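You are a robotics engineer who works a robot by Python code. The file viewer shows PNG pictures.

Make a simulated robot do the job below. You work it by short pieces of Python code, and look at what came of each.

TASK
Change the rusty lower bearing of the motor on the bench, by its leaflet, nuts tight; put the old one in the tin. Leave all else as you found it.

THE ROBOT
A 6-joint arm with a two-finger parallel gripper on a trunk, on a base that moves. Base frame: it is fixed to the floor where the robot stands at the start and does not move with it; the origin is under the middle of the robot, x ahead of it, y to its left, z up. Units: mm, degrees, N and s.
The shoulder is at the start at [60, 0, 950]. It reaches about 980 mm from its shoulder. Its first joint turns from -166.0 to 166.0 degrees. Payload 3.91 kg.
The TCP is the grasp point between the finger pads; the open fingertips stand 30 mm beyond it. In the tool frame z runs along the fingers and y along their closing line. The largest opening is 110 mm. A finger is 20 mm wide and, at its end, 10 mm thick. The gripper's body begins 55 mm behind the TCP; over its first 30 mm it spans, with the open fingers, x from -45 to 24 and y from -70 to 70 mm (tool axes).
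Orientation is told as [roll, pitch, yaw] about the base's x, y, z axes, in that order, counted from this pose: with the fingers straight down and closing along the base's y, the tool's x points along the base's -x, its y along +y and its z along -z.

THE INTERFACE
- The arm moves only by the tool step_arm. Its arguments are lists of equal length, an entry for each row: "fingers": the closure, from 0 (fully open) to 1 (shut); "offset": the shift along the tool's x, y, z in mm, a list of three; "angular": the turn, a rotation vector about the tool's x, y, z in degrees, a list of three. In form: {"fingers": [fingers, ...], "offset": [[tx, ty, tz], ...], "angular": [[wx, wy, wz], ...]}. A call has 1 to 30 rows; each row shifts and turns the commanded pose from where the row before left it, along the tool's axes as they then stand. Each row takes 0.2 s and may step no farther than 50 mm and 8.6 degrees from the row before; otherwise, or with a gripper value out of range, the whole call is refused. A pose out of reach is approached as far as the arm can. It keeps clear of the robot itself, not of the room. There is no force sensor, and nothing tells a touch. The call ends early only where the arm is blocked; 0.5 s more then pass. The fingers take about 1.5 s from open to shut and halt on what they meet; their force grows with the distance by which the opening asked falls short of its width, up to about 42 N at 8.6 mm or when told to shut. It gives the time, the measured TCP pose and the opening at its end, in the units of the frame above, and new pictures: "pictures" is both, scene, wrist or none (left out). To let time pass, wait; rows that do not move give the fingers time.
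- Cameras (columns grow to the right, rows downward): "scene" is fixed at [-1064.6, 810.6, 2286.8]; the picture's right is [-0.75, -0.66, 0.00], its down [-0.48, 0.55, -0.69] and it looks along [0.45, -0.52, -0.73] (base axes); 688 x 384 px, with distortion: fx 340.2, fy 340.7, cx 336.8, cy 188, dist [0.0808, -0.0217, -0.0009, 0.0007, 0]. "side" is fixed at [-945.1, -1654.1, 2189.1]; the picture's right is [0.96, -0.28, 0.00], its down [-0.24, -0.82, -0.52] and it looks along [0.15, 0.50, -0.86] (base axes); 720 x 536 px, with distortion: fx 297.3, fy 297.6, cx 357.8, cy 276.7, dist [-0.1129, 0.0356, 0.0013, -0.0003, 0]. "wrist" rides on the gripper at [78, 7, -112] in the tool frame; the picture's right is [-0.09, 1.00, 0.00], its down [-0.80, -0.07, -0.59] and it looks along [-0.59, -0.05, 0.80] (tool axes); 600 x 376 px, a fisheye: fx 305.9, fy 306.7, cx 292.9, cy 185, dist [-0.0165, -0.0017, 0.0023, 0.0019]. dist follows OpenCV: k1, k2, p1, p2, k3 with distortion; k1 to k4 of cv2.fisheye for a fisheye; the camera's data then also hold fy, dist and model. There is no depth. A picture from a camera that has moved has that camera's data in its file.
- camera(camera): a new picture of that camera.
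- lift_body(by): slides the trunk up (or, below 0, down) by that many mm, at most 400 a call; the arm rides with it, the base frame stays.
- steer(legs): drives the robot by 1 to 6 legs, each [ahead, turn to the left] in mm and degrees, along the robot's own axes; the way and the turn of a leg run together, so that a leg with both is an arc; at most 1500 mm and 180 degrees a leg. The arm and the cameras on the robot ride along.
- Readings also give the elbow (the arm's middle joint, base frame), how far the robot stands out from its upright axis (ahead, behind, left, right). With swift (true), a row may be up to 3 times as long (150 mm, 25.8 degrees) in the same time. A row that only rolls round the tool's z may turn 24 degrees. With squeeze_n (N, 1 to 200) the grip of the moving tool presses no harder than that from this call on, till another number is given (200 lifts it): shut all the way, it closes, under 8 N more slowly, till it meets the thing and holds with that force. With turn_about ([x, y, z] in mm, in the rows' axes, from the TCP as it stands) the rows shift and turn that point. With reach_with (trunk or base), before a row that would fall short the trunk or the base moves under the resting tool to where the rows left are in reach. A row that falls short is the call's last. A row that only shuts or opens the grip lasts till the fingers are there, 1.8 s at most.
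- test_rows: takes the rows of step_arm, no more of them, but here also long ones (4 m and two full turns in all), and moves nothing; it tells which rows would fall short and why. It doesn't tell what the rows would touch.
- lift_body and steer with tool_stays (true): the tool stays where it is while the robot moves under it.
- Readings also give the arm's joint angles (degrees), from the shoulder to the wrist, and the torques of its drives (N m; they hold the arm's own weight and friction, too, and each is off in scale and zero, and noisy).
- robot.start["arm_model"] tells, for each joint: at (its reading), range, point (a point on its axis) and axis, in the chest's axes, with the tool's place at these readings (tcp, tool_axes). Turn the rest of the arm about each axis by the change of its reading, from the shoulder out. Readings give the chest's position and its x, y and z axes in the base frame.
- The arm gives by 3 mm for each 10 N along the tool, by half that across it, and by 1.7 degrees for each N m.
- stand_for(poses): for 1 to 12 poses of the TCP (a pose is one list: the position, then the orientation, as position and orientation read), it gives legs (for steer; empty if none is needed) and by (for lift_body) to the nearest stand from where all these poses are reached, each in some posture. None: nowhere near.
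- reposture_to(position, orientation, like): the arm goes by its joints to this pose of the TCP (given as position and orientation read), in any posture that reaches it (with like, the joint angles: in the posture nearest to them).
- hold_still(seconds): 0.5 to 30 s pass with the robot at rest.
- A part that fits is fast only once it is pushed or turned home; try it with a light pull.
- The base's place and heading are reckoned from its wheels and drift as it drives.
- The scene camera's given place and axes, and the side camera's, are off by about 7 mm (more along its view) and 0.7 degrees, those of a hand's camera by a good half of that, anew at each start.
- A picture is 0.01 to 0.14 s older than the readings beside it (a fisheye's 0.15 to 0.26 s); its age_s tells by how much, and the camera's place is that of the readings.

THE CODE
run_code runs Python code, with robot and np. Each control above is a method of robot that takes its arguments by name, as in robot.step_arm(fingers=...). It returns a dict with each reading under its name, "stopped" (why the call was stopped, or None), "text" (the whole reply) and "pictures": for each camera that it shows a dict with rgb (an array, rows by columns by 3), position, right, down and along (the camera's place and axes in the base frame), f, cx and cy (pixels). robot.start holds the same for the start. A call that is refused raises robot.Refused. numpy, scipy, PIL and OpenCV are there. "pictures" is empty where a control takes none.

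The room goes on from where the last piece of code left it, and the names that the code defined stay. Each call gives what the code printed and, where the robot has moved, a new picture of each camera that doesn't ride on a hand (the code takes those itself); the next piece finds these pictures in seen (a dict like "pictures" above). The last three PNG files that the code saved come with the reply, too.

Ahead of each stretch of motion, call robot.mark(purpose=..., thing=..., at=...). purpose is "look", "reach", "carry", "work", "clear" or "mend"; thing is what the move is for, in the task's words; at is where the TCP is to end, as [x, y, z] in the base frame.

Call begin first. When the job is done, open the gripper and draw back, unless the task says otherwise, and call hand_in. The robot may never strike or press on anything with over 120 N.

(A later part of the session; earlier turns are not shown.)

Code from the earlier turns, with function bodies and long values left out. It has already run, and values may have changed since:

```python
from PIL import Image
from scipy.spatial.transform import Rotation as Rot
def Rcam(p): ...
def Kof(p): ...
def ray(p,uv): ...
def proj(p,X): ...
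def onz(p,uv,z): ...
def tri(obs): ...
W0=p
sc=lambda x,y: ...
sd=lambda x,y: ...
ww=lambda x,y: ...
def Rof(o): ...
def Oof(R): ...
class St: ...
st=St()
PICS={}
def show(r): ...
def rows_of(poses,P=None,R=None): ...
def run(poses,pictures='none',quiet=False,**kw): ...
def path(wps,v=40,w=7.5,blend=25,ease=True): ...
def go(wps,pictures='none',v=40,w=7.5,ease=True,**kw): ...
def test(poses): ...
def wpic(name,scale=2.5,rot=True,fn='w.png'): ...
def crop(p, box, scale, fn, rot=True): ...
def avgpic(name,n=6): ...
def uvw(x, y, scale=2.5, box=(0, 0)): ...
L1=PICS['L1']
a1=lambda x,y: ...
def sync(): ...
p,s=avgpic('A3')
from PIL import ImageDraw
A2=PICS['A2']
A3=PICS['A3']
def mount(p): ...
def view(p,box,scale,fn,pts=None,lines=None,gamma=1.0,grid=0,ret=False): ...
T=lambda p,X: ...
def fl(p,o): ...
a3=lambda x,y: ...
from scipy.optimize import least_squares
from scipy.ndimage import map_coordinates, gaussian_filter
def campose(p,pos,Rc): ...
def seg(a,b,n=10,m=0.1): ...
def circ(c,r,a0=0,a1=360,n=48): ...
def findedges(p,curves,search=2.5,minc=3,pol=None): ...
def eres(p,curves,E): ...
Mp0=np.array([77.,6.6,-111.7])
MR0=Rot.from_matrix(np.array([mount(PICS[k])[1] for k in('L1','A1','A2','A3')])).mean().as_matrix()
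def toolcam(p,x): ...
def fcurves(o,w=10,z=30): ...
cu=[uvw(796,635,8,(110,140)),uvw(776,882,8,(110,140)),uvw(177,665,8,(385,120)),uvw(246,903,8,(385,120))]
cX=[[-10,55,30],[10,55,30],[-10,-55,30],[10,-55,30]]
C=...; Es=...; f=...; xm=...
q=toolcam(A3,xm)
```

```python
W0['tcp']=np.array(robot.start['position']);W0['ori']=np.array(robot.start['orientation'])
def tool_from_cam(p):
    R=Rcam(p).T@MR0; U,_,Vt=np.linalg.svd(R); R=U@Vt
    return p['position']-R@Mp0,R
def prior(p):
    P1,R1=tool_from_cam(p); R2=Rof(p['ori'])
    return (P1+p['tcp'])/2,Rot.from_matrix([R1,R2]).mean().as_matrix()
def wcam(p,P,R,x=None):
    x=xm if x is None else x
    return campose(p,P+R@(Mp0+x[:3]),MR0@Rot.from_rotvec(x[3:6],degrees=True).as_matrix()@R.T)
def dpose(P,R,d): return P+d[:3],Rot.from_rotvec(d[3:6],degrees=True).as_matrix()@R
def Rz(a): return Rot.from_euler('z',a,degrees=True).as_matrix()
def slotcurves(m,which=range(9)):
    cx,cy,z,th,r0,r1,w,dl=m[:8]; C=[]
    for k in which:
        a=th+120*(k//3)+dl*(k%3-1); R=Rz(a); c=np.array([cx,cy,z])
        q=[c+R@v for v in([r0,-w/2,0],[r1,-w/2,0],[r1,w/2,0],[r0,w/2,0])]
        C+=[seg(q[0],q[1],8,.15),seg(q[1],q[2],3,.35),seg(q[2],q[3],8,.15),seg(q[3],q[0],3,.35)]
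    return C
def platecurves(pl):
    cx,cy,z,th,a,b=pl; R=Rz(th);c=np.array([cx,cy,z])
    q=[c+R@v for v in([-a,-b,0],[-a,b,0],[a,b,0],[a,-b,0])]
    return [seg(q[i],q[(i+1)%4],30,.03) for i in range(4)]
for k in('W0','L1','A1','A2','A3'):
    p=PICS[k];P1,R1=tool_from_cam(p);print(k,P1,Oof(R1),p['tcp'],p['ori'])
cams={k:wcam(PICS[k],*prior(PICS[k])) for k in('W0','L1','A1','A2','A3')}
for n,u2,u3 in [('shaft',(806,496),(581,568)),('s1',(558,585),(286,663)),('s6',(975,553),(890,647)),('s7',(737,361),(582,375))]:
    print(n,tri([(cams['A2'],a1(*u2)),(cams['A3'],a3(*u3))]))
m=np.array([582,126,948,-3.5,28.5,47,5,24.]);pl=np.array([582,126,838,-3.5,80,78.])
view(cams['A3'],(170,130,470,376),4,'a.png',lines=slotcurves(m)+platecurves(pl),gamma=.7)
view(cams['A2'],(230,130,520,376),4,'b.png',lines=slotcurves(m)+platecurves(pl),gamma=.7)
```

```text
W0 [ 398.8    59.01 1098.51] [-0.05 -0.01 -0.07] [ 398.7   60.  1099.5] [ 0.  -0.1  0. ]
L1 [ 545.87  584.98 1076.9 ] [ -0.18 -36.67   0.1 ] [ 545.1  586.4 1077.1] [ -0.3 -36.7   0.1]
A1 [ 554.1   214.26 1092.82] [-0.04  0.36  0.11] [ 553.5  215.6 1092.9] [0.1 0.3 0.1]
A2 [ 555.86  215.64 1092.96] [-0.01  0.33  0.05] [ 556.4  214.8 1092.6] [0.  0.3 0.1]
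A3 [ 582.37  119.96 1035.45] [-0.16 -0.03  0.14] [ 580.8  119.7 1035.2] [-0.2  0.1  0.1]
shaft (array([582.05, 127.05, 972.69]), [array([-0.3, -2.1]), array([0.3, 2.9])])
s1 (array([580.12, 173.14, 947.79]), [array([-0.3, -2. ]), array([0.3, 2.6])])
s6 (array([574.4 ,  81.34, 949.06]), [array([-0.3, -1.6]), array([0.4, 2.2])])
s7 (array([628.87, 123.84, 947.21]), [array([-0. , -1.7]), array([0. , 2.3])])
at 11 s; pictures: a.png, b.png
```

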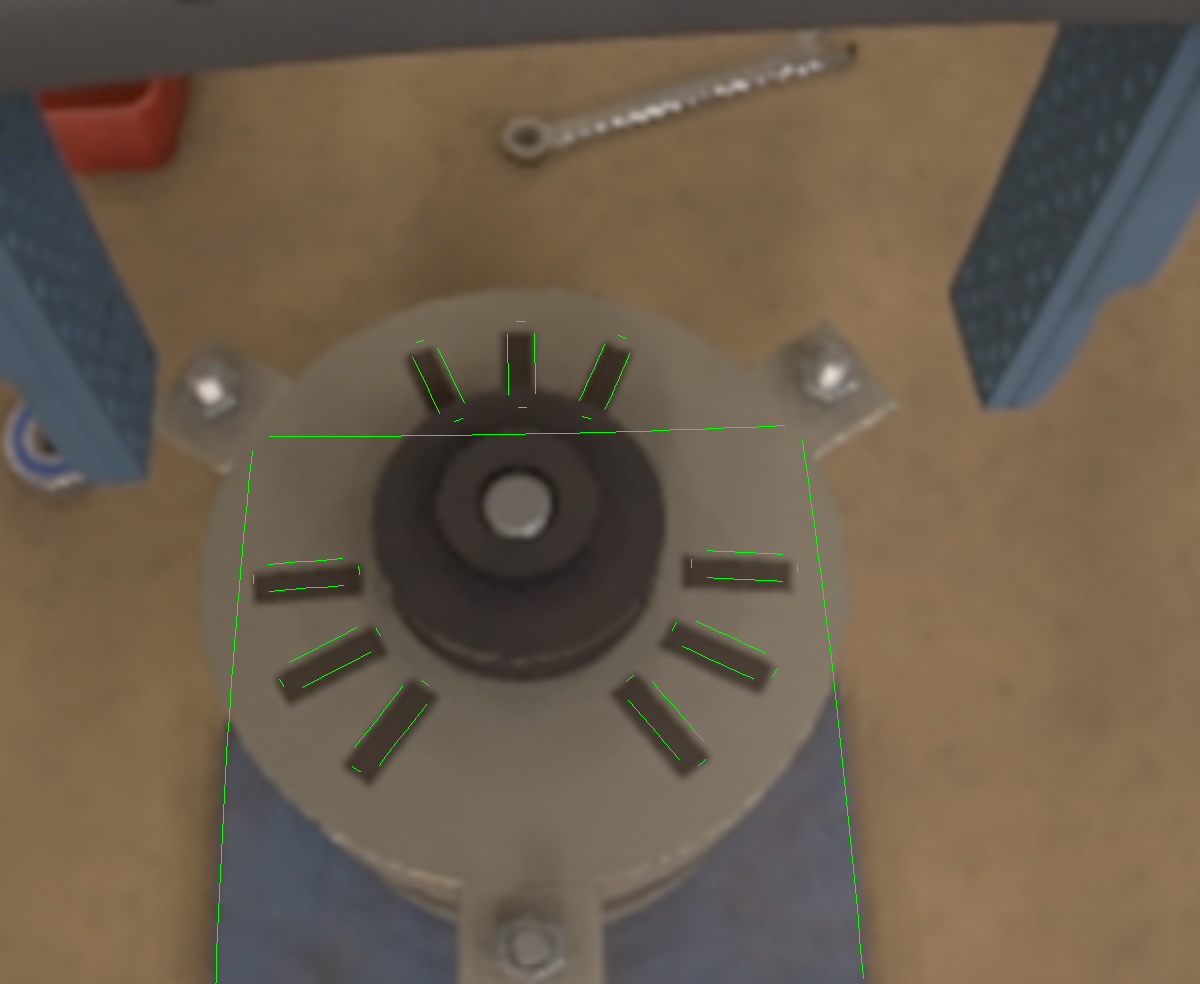

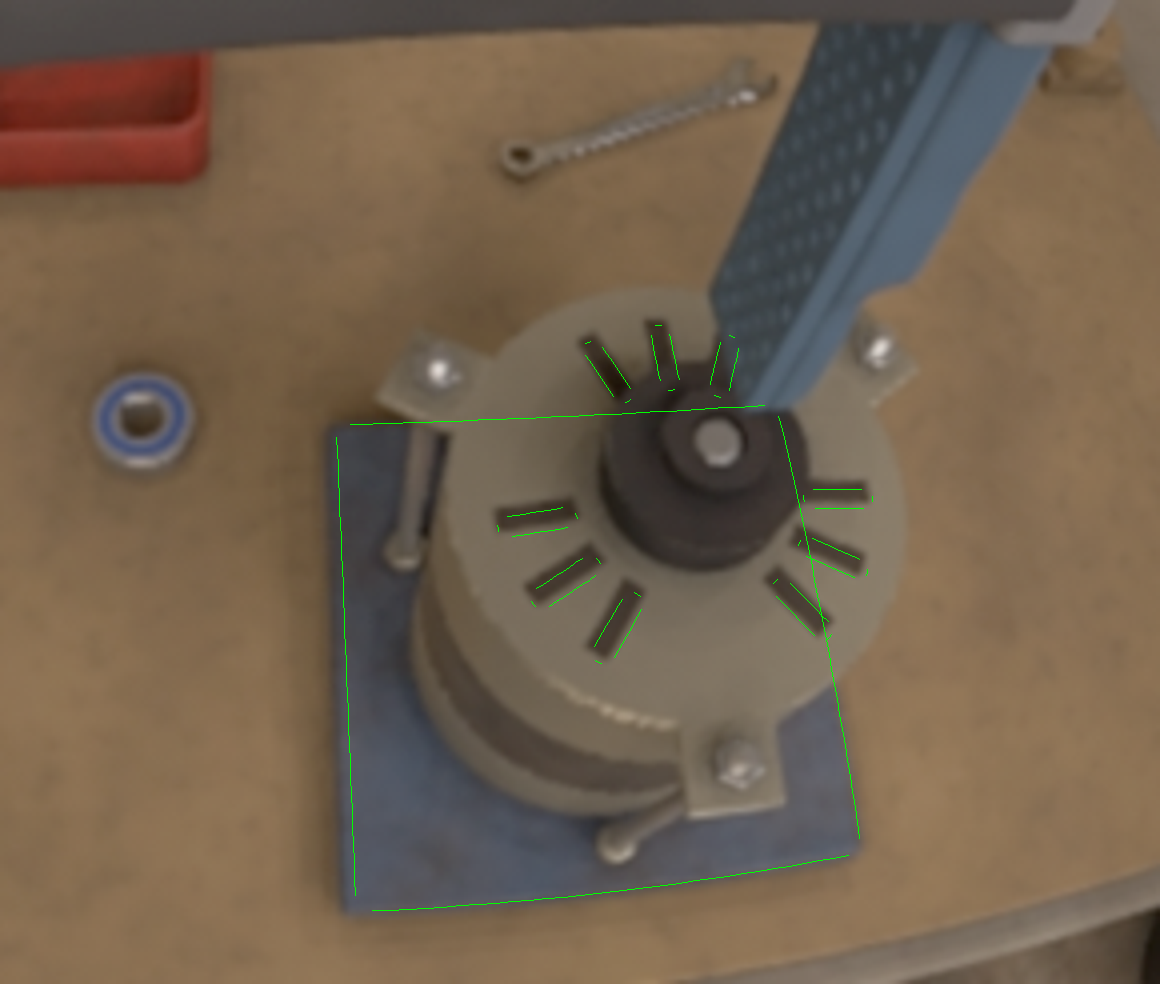

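```python
def visible_plate(k):
    return {'A3':[(1,0,9),(3,21,30)],'A2':[(0,0,30),(1,0,30),(2,0,4),(3,22,30)],'A1':[(0,0,30),(1,0,30),(2,0,4),(3,22,30)],'W0':[(0,0,22),(3,0,30)]}[k]
vis={'A3':[3,4,5,6,7,8],'A2':[2,3,4,5,6,7],'A1':[2,3,4,5,6,7],'W0':[4,5,6,7]}
def curves_of(k,m,pl):
    C=slotcurves(m,vis[k])
    if k=='A3': C+=[c for i,c in enumerate(slotcurves(m,[0,1,2])) if i%4==1]
    pc=platecurves(pl); C+=[pc[i][a:b] for i,a,b in visible_plate(k)]
    return C
keys=['W0','A1','A2','A3']; pri={k:prior(PICS[k]) for k in keys}
def unpack(x):
    m=x[:8]; pl=np.r_[m[0],m[1],x[8],x[9],x[10],x[11]]; return m,pl,{k:x[12+6*i:18+6*i] for i,k in enumerate(keys)}
x=np.r_[m,838,-3.5,81,81,np.zeros(24)]
x[12+12]=-1.5;x[12+18]=1.5
for it,sr in enumerate([3.5,3,2,1.5]):
    m,pl,ds=unpack(x)
    Es={k:findedges(wcam(PICS[k],*dpose(*pri[k],ds[k])),curves_of(k,m,pl),search=sr,minc=4) for k in keys}
    def res(x):
        m,pl,ds=unpack(x); r=[]
        for k in keys:
            r.append(eres(wcam(PICS[k],*dpose(*pri[k],ds[k])),curves_of(k,m,pl),Es[k])/.4)
            r.append(ds[k]/([1,1,1,.2,.2,.2] if k in('A2','A3') else [2,2,1,.2,.2,.3]))
        return np.concatenate(r)
    f=least_squares(res,x,loss='soft_l1');x=f.x; print(np.std(f.fun)*.4,len(f.fun))
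m,pl,ds=unpack(x);print(m,pl,ds)
for k in keys: cams[k]=wcam(PICS[k],*dpose(*pri[k],ds[k]))
view(cams['A3'],(170,130,470,376),4,'a.png',lines=curves_of('A3',m,pl),gamma=.7)
view(cams['A2'],(230,130,520,376),4,'b.png',lines=curves_of('A2',m,pl),gamma=.7)
view(cams['W0'],(150,120,340,270),5,'c.png',lines=curves_of('W0',m,pl),gamma=.7)
```

```text
0.7074309636757976 689
0.38308118285681086 721
0.32691684651981634 727
0.32264393464074836 727
[581.62 127.74 948.43  -3.44  27.54  46.55   5.81  24.03] [581.62 127.74 829.01  -3.    82.59  81.56] {'W0': array([-1.02, -0.91, -4.58, -0.13, -0.35,  0.2 ]), 'A1': array([ 1.9 ,  1.22,  0.47,  0.65,  0.14, -0.08]), 'A2': array([-1.08, -0.51, -0.29,  0.46,  0.3 , -0.02]), 'A3': array([ 0.79,  0.44,  1.5 ,  0.32,  0.01, -0.07])}
at 11 s; pictures: a.png, b.png, c.png
```

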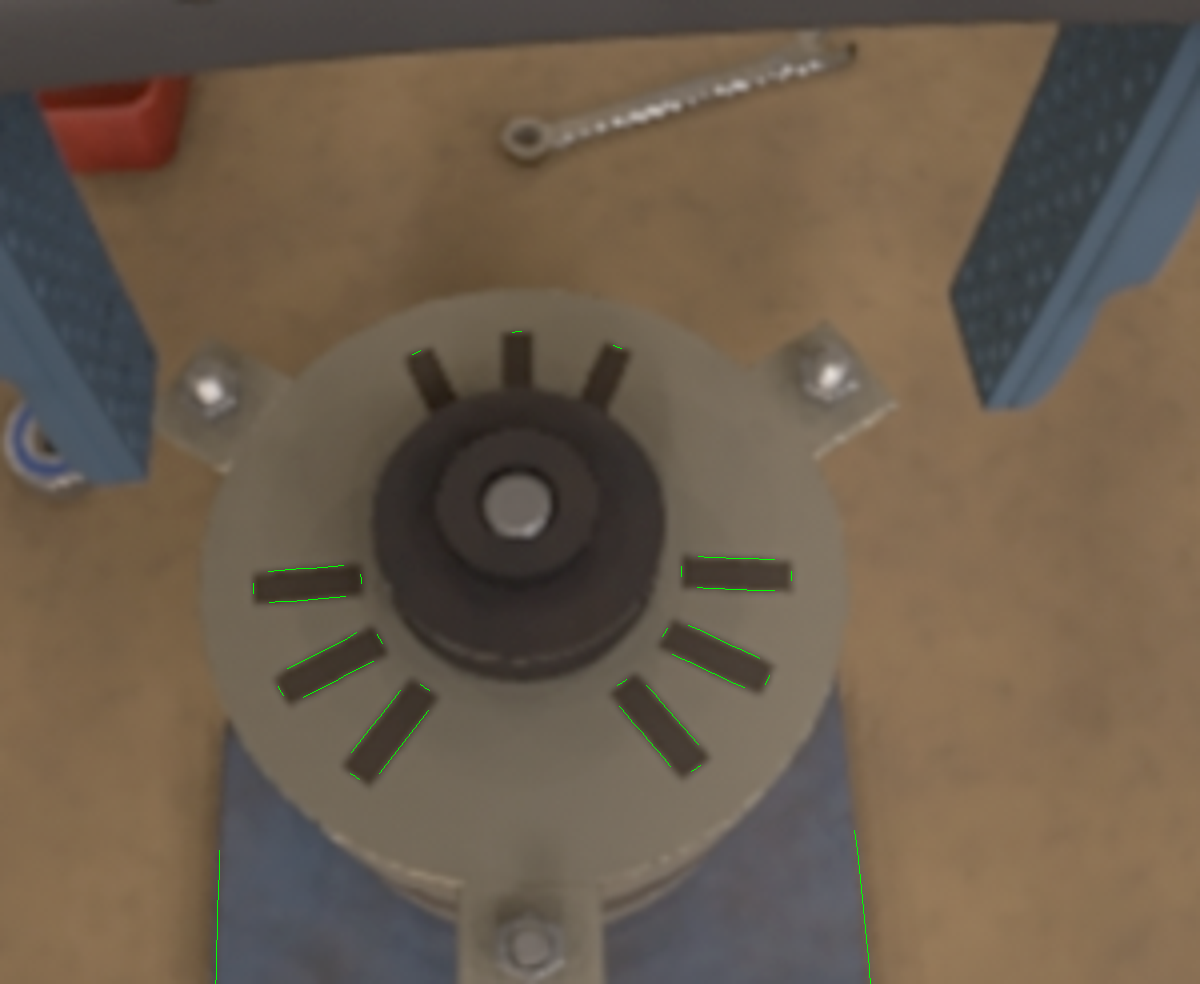

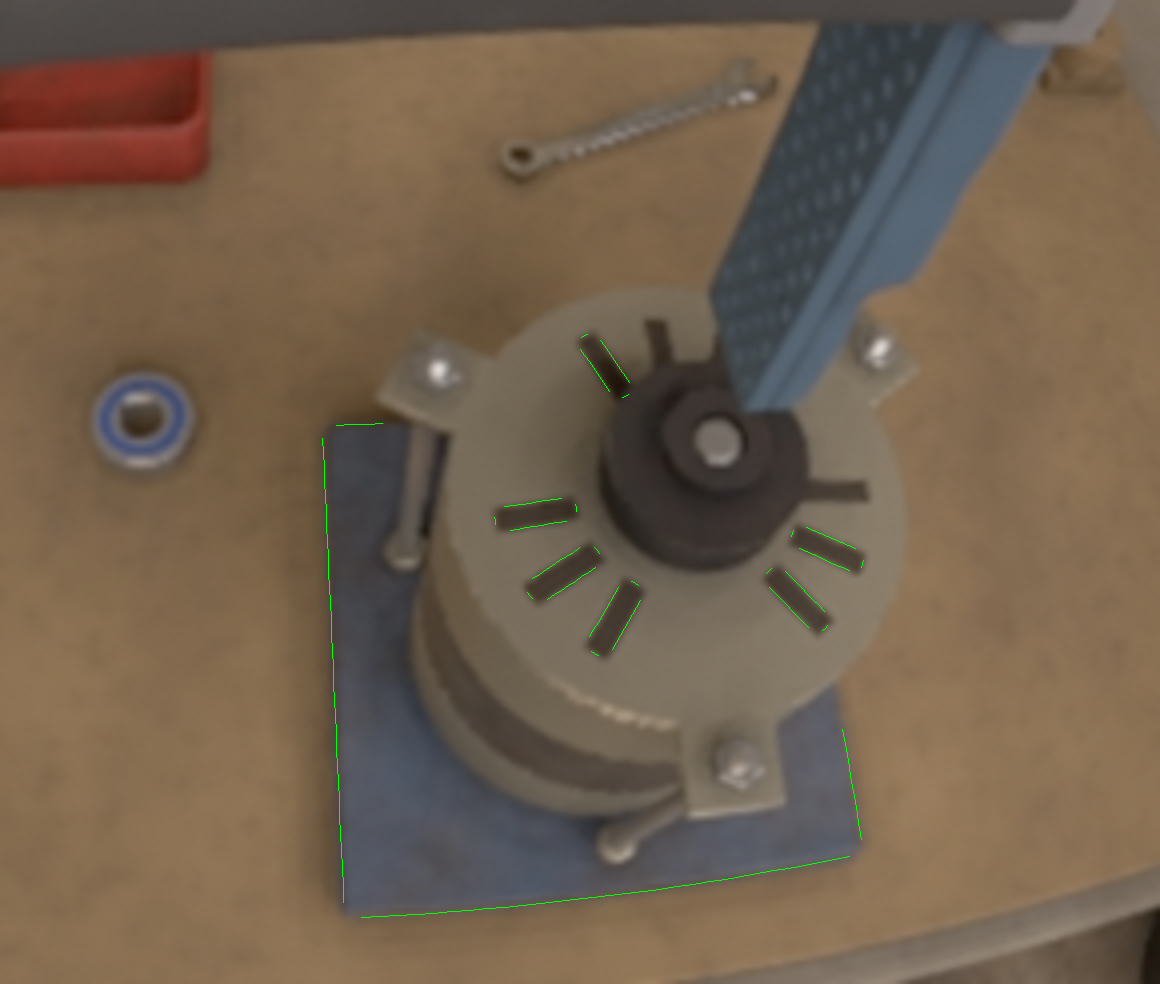

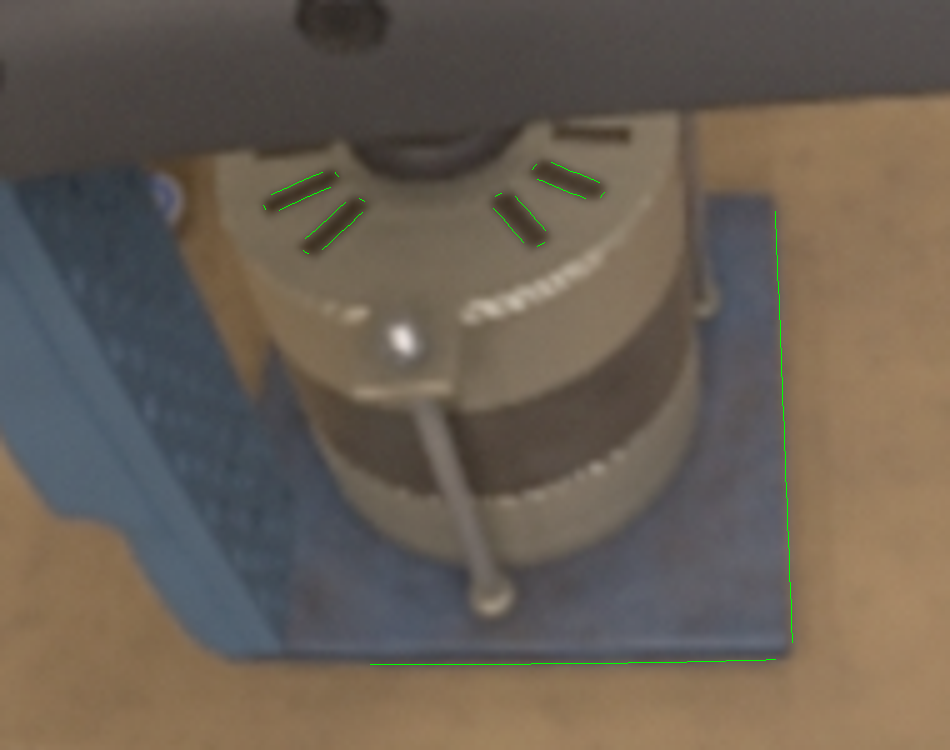

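```python
def curves_of(k,m,pl,t):
    C=slotcurves(m,vis[k])
    if k=='A3': C+=[c for i,c in enumerate(slotcurves(m,[0,1,2])) if i%4==1]
    pt=platecurves(pl); pb=platecurves(pl-[0,0,t,0,0,0]); cp=cams[k]['position']
    loc=Rz(-pl[3])@(cp-np.r_[pl[:3]])
    out=[loc[0]<-pl[4],loc[1]>pl[5],loc[0]>pl[4],loc[1]<-pl[5]]
    C+=[(pb if out[i] else pt)[i][a:b] for i,a,b in visible_plate(k)]
    return C
x=np.r_[x[:12],x[12:],6.]; x[8]+=3
def unpack(x):
    m=x[:8]; pl=np.r_[m[0],m[1],x[8],x[9],x[10],x[11]]; return m,pl,{k:x[12+6*i:18+6*i] for i,k in enumerate(keys)},x[-1]
for it,sr in enumerate([3,2,1.5]):
    m,pl,ds,t=unpack(x)
    Es={k:findedges(wcam(PICS[k],*dpose(*pri[k],ds[k])),curves_of(k,m,pl,t),search=sr,minc=4) for k in keys}
    def res(x):
        m,pl,ds,t=unpack(x); r=[]
        for k in keys:
            r.append(eres(wcam(PICS[k],*dpose(*pri[k],ds[k])),curves_of(k,m,pl,t),Es[k])/.6)
            r.append(ds[k]/([1,1,1,.2,.2,.2] if k in('A2','A3') else [2,2,1,.2,.2,.3]))
        return np.concatenate(r)
    f=least_squares(res,x,loss='soft_l1');x=f.x; print(np.std(f.fun)*.6,len(f.fun))
m,pl,ds,t=unpack(x);print(m,pl,t,ds)
for k in keys: cams[k]=wcam(PICS[k],*dpose(*pri[k],ds[k]))
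c2,c3=cams['A2'],cams['A3']
for n,u2,u3 in [('shaft',(806,496),(581,568)),('nutF',(831,856),(596,1066)),('nutL',(490,413),(234,437)),('nutR',(986,391),(934,420)),('ring',(586,176),(592,154))]:
    print(n,tri([(c2,a1(*u2)),(c3,a3(*u3))]))
C0=m[:2]
L=[circ([*C0,m[2]],55.5),circ([*C0,968],22),circ([*C0,973],12),circ([*C0,955],22,90,270)]
view(c3,(230,190,370,320),8,'a.png',lines=L,gamma=.5)
view(c2,(360,190,460,290),10,'b.png',lines=L,gamma=.5)
view(cams['W0'],(195,120,275,180),12,'c.png',lines=L,gamma=.5)
```

```text
0.3271956704720776 720
0.3262464274104423 728
0.32121558197246625 727
[581.49 127.51 949.5   -3.47  27.53  46.5    5.79  23.99] [581.49 127.51 833.17  -3.06  81.51  80.8 ] 7.546254507910129 {'W0': array([-0.18, -1.94, -2.46,  0.19,  0.1 ,  0.19]), 'A1': array([ 1.4 ,  1.47,  0.43,  0.37, -0.11, -0.07]), 'A2': array([-1.51, -0.21, -0.42,  0.16,  0.06, -0.04]), 'A3': array([ 0.74,  0.27,  2.35,  0.29,  0.01, -0.09])}
shaft (array([581.53, 127.59, 973.62]), [array([-0. , -0.1]), array([0. , 0.1])])
nutF (array([515.53, 131.43, 953.65]), [array([-0.1, -0.1]), array([0.1, 0.2])])
nutL (array([617.26, 182.59, 954.47]), [array([-0. , -0.1]), array([0. , 0.1])])
nutR (array([611.19,  67.64, 952.43]), [array([0. , 0.1]), array([-0. , -0.2])])
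ring (array([780.23, 113.42, 830.57]), [array([-0. ,  0.2]), array([ 0. , -0.2])])
at 11 s; pictures: a.png, b.png, c.png
```

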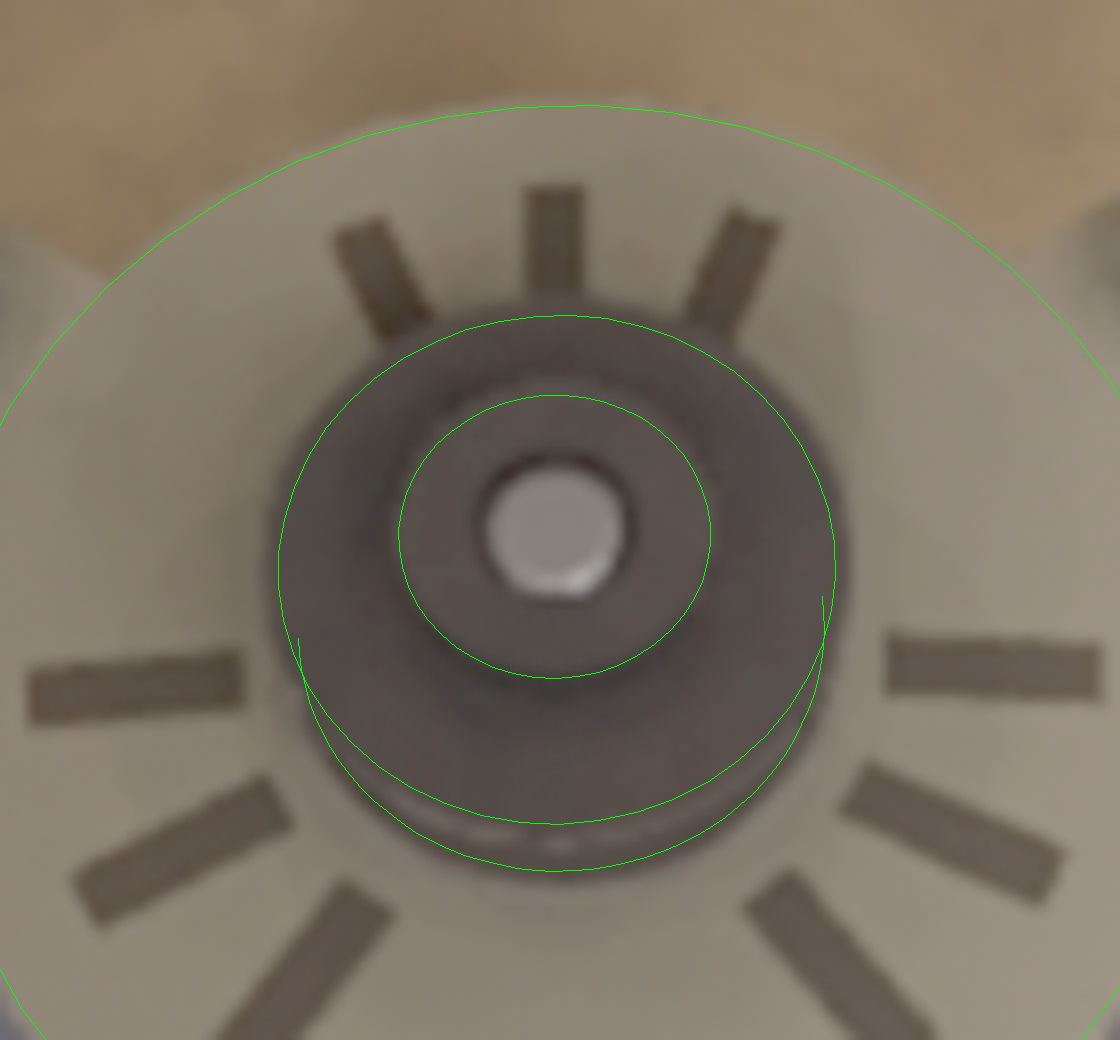

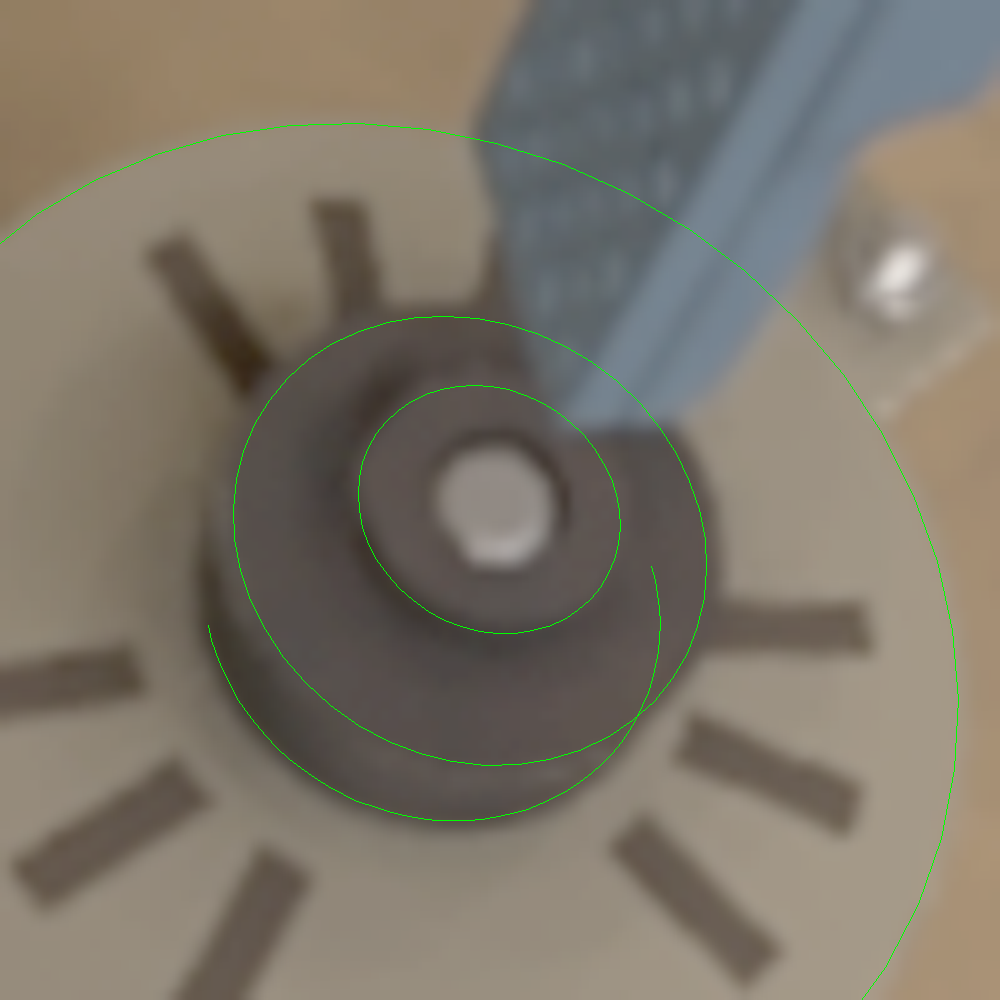

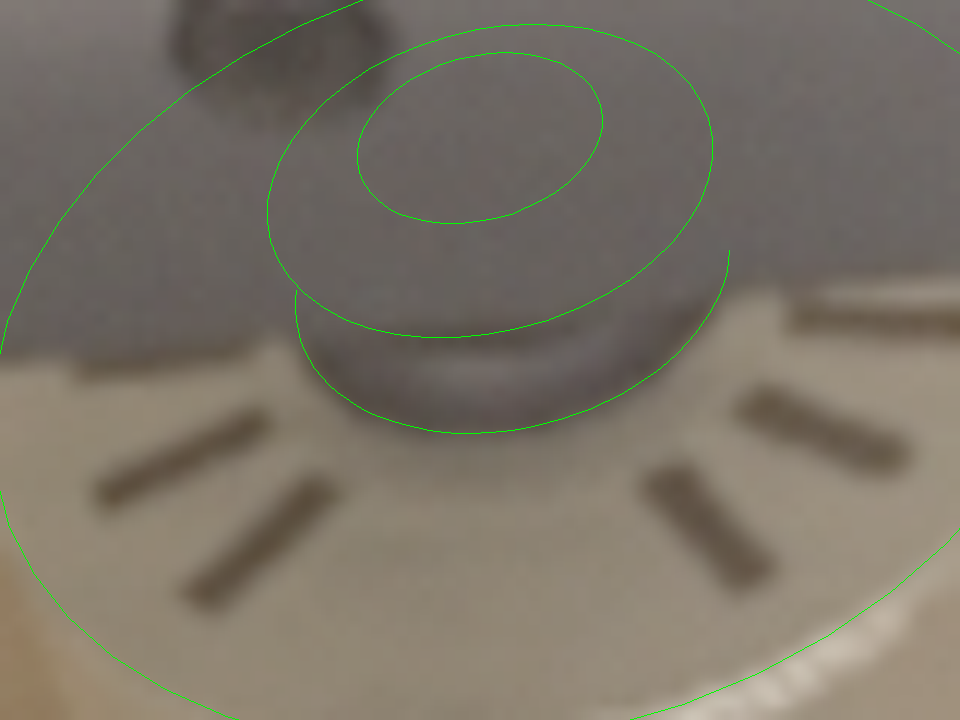

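```python
MOT=m.copy(); PL=pl.copy()
fo=lambda o:1-o/110.
LOG=[]
def snap(name,n=6):
    p,s=avgpic(name,n); p['cmdP']=st.P.copy();p['cmdR']=st.R.copy(); p['q']=st.last['joint angles']; return p
PICS['A3']['cmdP']=st.P.copy();PICS['A3']['cmdR']=st.R.copy()
robot.mark(purpose='reach',thing='pulley',at=[582,127.5,984])
r=go([([582.2,127.4,1010],[0,0,0],fo(72)),([582.2,127.4,984],[0,0,0],fo(60))],v=18)
p=snap('B1')
P,R=prior(p);print(P,Oof(R))
view(wcam(p,P+[0,0,2],R),(140,130,460,376),4,'a.png',lines=slotcurves(MOT),gamma=.6)
```

```text
t 12.0 pos [580.9, 127.7, 986.5] ori [0.0, -0.1, 0.2] open 59.5 stopped None
  cmd [582.2 127.4 984. ] [0. 0. 0.]  q [-17.9, 5.6, 0.0, 114.5, 0.0, 59.9, 17.7]  tq [1.25, -9.89, -0.3, -6.33, 0.0, -0.39, -0.02] chest [124.3, 0.4, 949.3]
[580.72 127.32 986.98] [-0.07 -0.11  0.14]
at 12 s; pictures: scene, side, a.png
```

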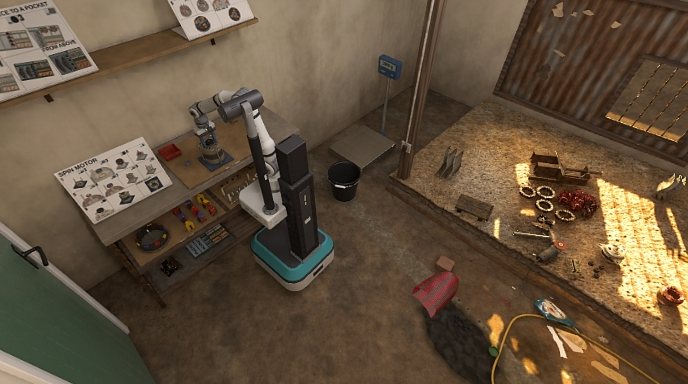

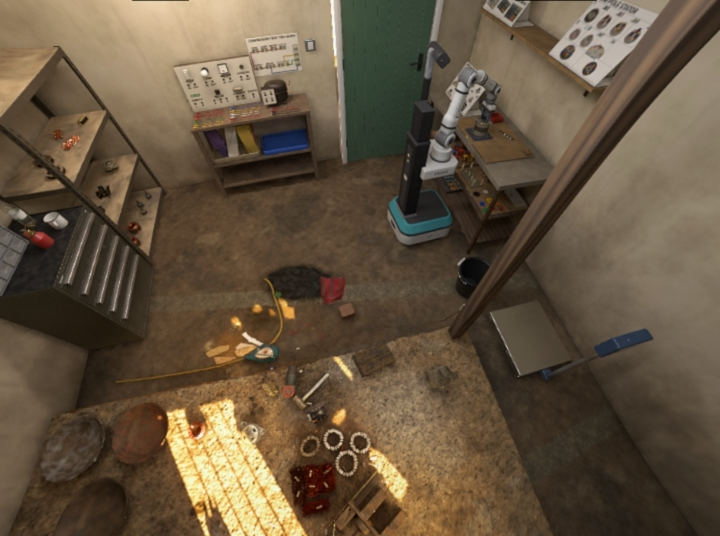

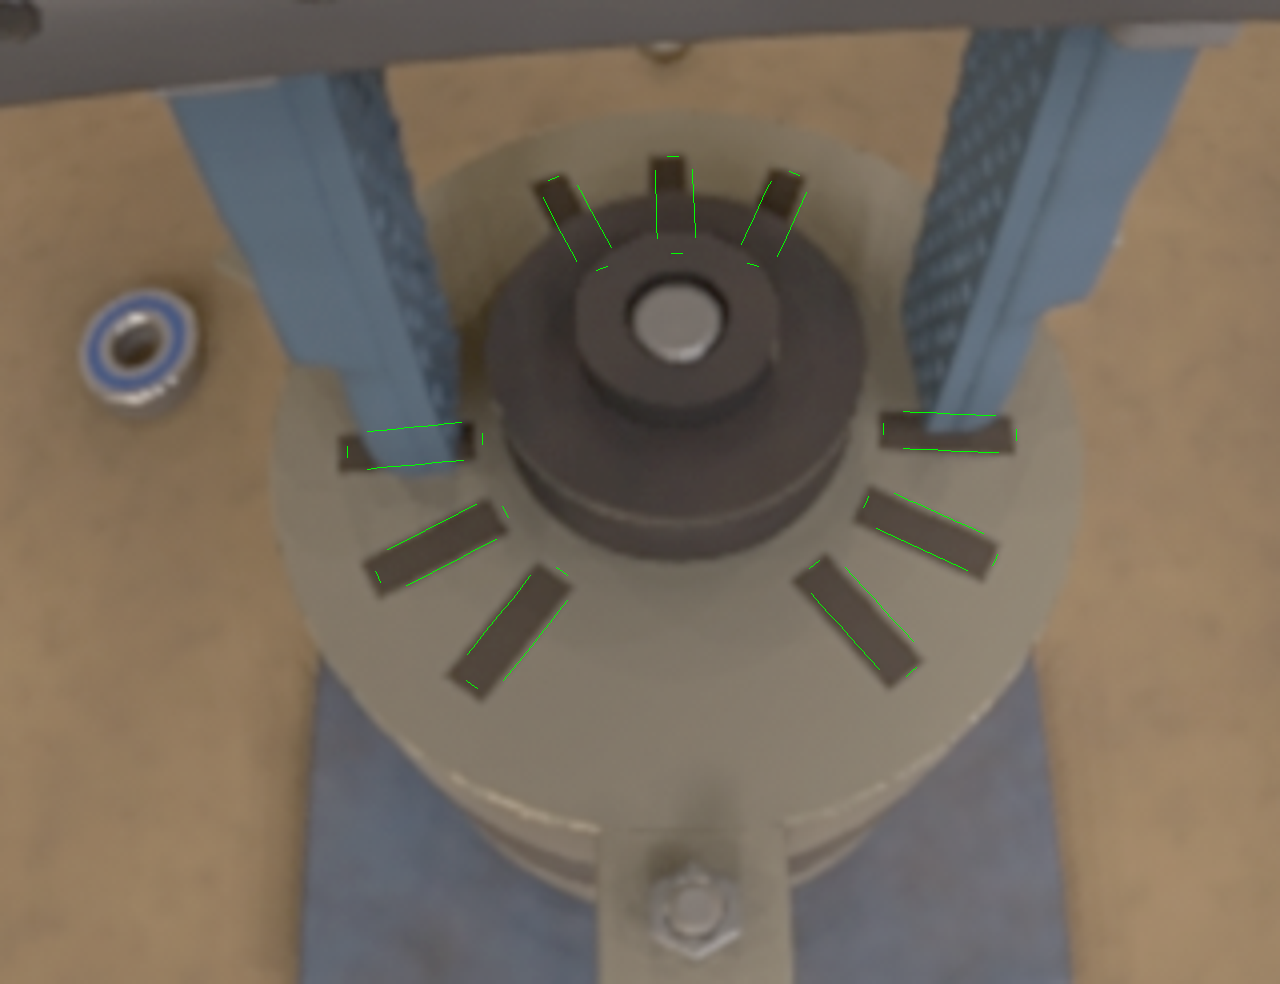

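```python
def tq(n=3):
    a=[]
    for i in range(n):
        r=robot.hold_still(seconds=0.5); a.append(r['joint torques']); st.last=r
    print(r['position'],r['orientation'],r['opening']); return np.array(a)
print(tq(2))
def pnp(p,curvefn,P,R,sig=(3,3,3,.15,.15,.3),searches=(3,2,1.5),d0=None,verbose=True,minc=4):
    d=np.zeros(6) if d0 is None else np.array(d0,float); C=curvefn
    for sr in searches:
        E=findedges(wcam(p,*dpose(P,R,d)),C,search=sr,minc=minc)
        f=least_squares(lambda d:np.r_[eres(wcam(p,*dpose(P,R,d)),C,E)/.5,d/np.array(sig)],d,loss='soft_l1'); d=f.x
    P2,R2=dpose(P,R,d)
    if verbose: print('pnp',P2,Oof(R2),'d',d,'rms',np.std(f.fun[:-6])*.5,len(f.fun)-6)
    return P2,R2
p=PICS['B1'];P,R=prior(p)
Cb=slotcurves(MOT,[4,5,6,7])+[c for i,c in enumerate(slotcurves(MOT,[0,1,2,3,8])) if i%4==1]
Pb,Rb=pnp(p,Cb,P,R,d0=[0,0,1,0,0,0])
cams['B1']=wcam(p,Pb,Rb)
def fl2(P,R,o): return [P+c@R.T for c in fcurves(o)]
view(cams['B1'],(200,170,420,290),6,'a.png',lines=fl2(Pb,Rb,59.5),gamma=.6)
view(cams['B1'],(200,170,420,290),6,'b.png',gamma=.6)
s=seen['side']
Image.fromarray(s['rgb'][90:150,460:520]).resize((900,900),Image.BICUBIC).save('d.png')
```

```text
[580.9, 127.7, 986.5] [0.0, 0.0, 0.2] 59.5
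[[  0.57 -10.88  -0.25  -6.7   -0.06  -0.24   0.03]
 [  0.43 -10.86  -0.11  -6.66  -0.09  -0.31   0.07]]
pnp [581.49 126.29 987.75] [-0.02 -0.06  0.02] d [ 0.78 -1.04  0.77  0.05  0.04 -0.11] rms 0.13255686953248655 103
at 13 s; pictures: scene, side, a.png, b.png, d.png
```

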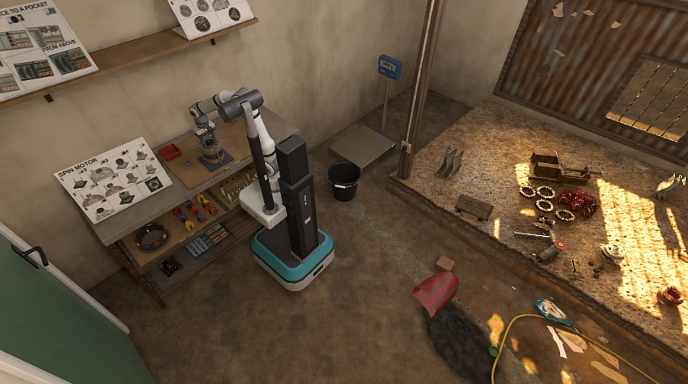

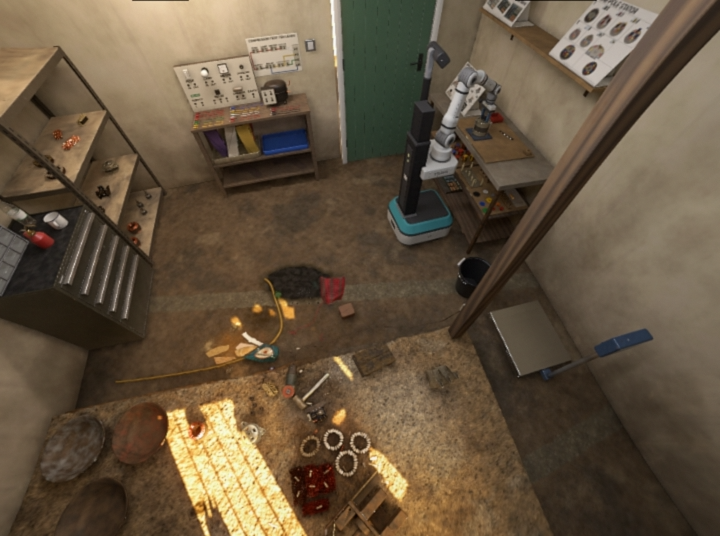

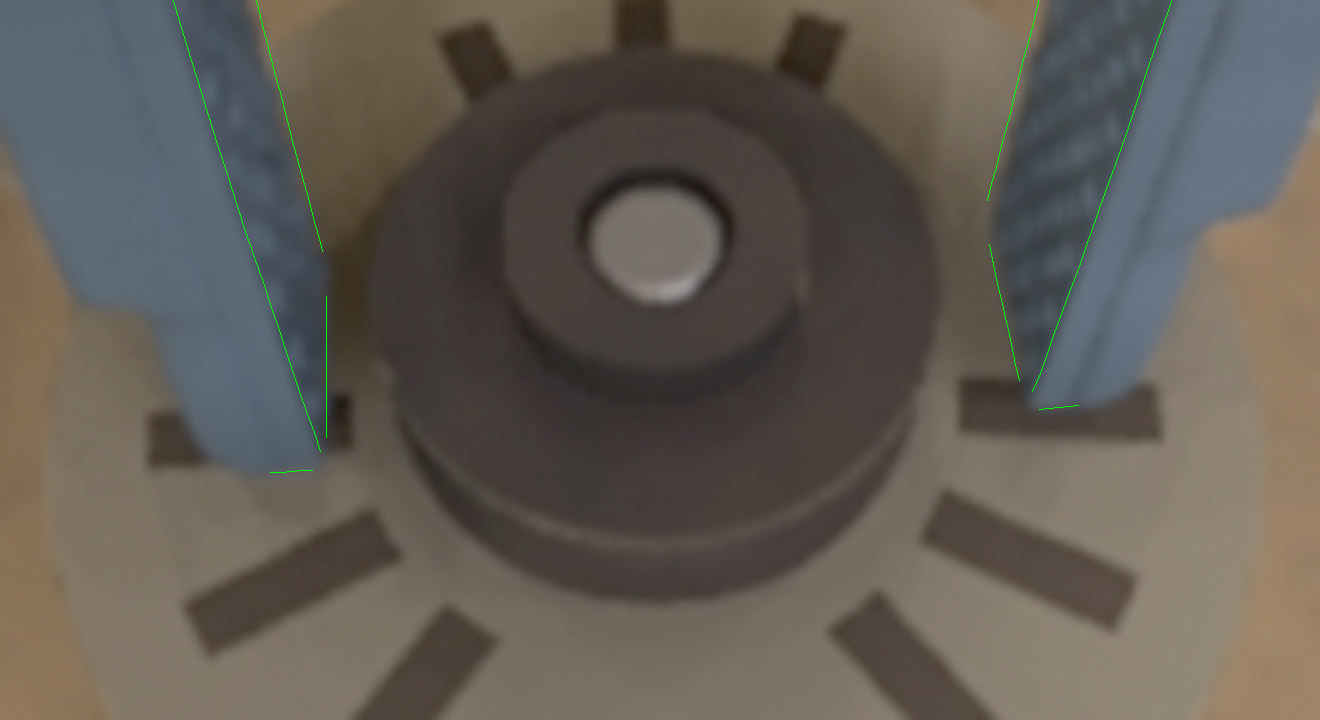

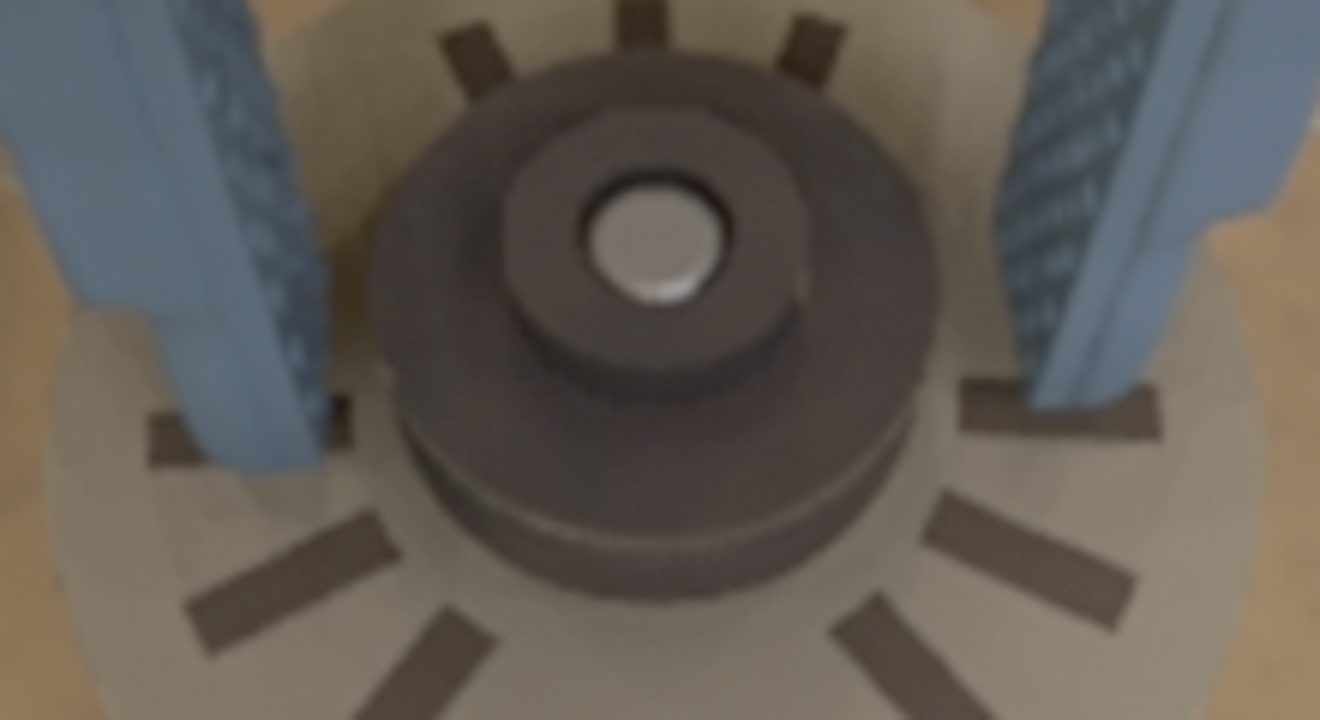

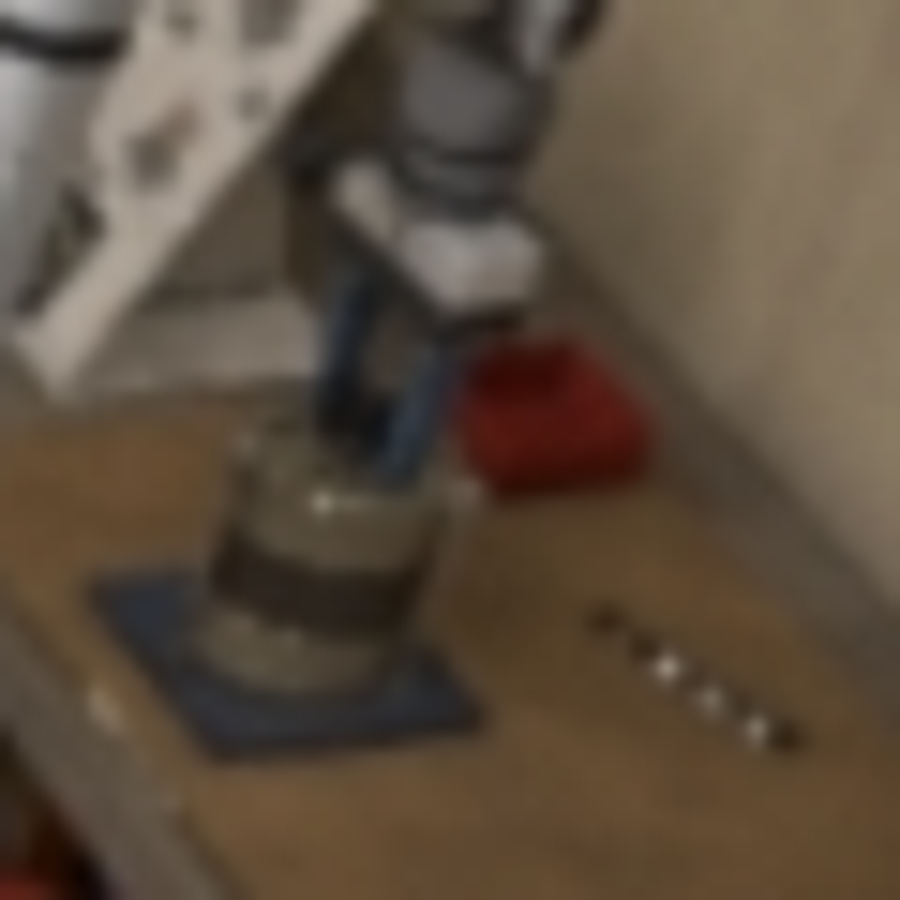

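```python
def grip(f=1.0,dP=(0,0,0),**kw):
    ps=[]
    if np.any(np.array(dP)!=0): ps.append((st.P+np.array(dP,float),st.R.copy(),st.f))
    ps.append((st.P+np.array(dP,float),st.R.copy(),f))
    return run(ps,**kw)
robot.mark(purpose='reach',thing='pulley',at=[582,128.5,984])
r=grip(1.0,(0,1.1,0))
p=snap('B2');P,R=prior(p);print(P,Oof(R))
Pb2,Rb2=pnp(p,Cb,P,R,d0=[0.8,-1,1,0,0,0])
cams['B2']=wcam(p,Pb2,Rb2)
L=[circ([*C0,968],23),circ([*C0,975],12)]
view(cams['B2'],(200,170,420,290),6,'a.png',lines=fl2(Pb2,Rb2,r['opening'])+L,gamma=.6)
```

```text
t 14.3 pos [579.8, 129.8, 987.5] ori [0.0, 0.1, 0.1] open 44.7 stopped None
  cmd [582.2 128.5 984. ] [0. 0. 0.]  q [-18.0, 5.7, 0.0, 114.3, 0.1, 60.0, 17.8]  tq [1.0, -11.23, -0.11, -6.77, -0.54, -0.26, 0.06] chest [124.4, 0.6, 949.2]
[579.7  130.02 987.29] [-0.02  0.06  0.13]
pnp [580.62 128.2  984.22] [ 0.03  0.06 -0.01] d [ 0.92 -1.82 -3.07  0.05  0.   -0.15] rms 0.12325218325638405 103
at 14 s; pictures: scene, side, a.png
```

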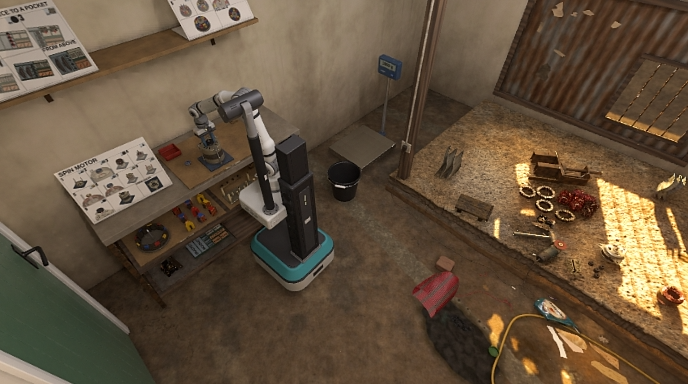

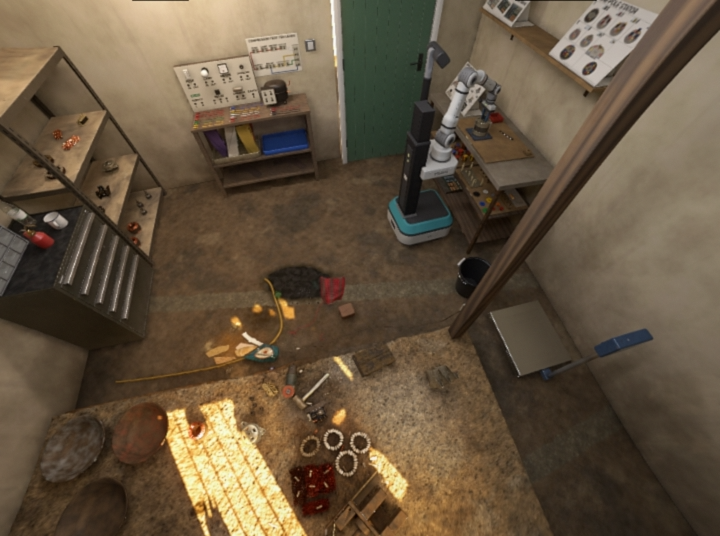

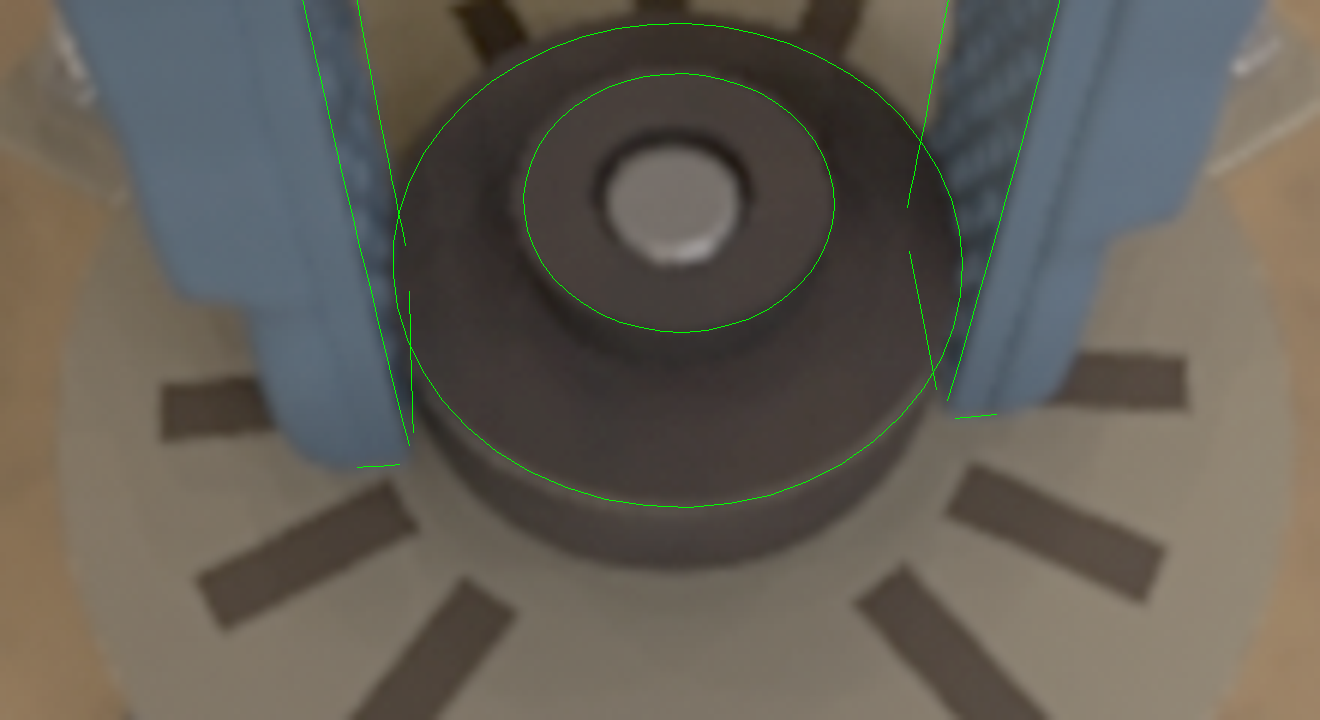

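```python
REC={}
def rec(n): REC[n]=dict(P=st.P.copy(),R=st.R.copy(),meas=np.array(st.last['position']),ori=np.array(st.last['orientation']),o=st.last['opening'])
rec('pulley_on')
def gos(wps,hold=2,v=40,w=7.5,ease=True,**kw):
    ps=path(wps,v=v,w=w,ease=ease); ps+=[ps[-1]]*hold
    return run(ps,**kw)
robot.mark(purpose='work',thing='pulley',at=[582,128.5,1022])
r=gos([(st.P+[0,0,12],None,1,4),(st.P+[0,0,38],None,1,10)])
p=snap('B3');P,R=prior(p);print(P,Oof(R))
view(p,(140,130,460,376),4,'a.png',gamma=.6)
```

```text
t 16.2 pos [580.5, 129.8, 1022.4] ori [0.0, 0.1, 0.1] open 44.7 stopped None
  cmd [ 582.2  128.5 1022. ] [0. 0. 0.]  q [-18.0, 3.9, 0.0, 110.6, 0.1, 65.6, 17.8]  tq [0.21, -13.54, -0.18, -9.31, 0.02, 0.12, 0.02] chest [125.8, 0.6, 950.6]
[ 580.95  129.09 1022.  ] [-0.02  0.05  0.1 ]
at 16 s; pictures: scene, side, a.png
```

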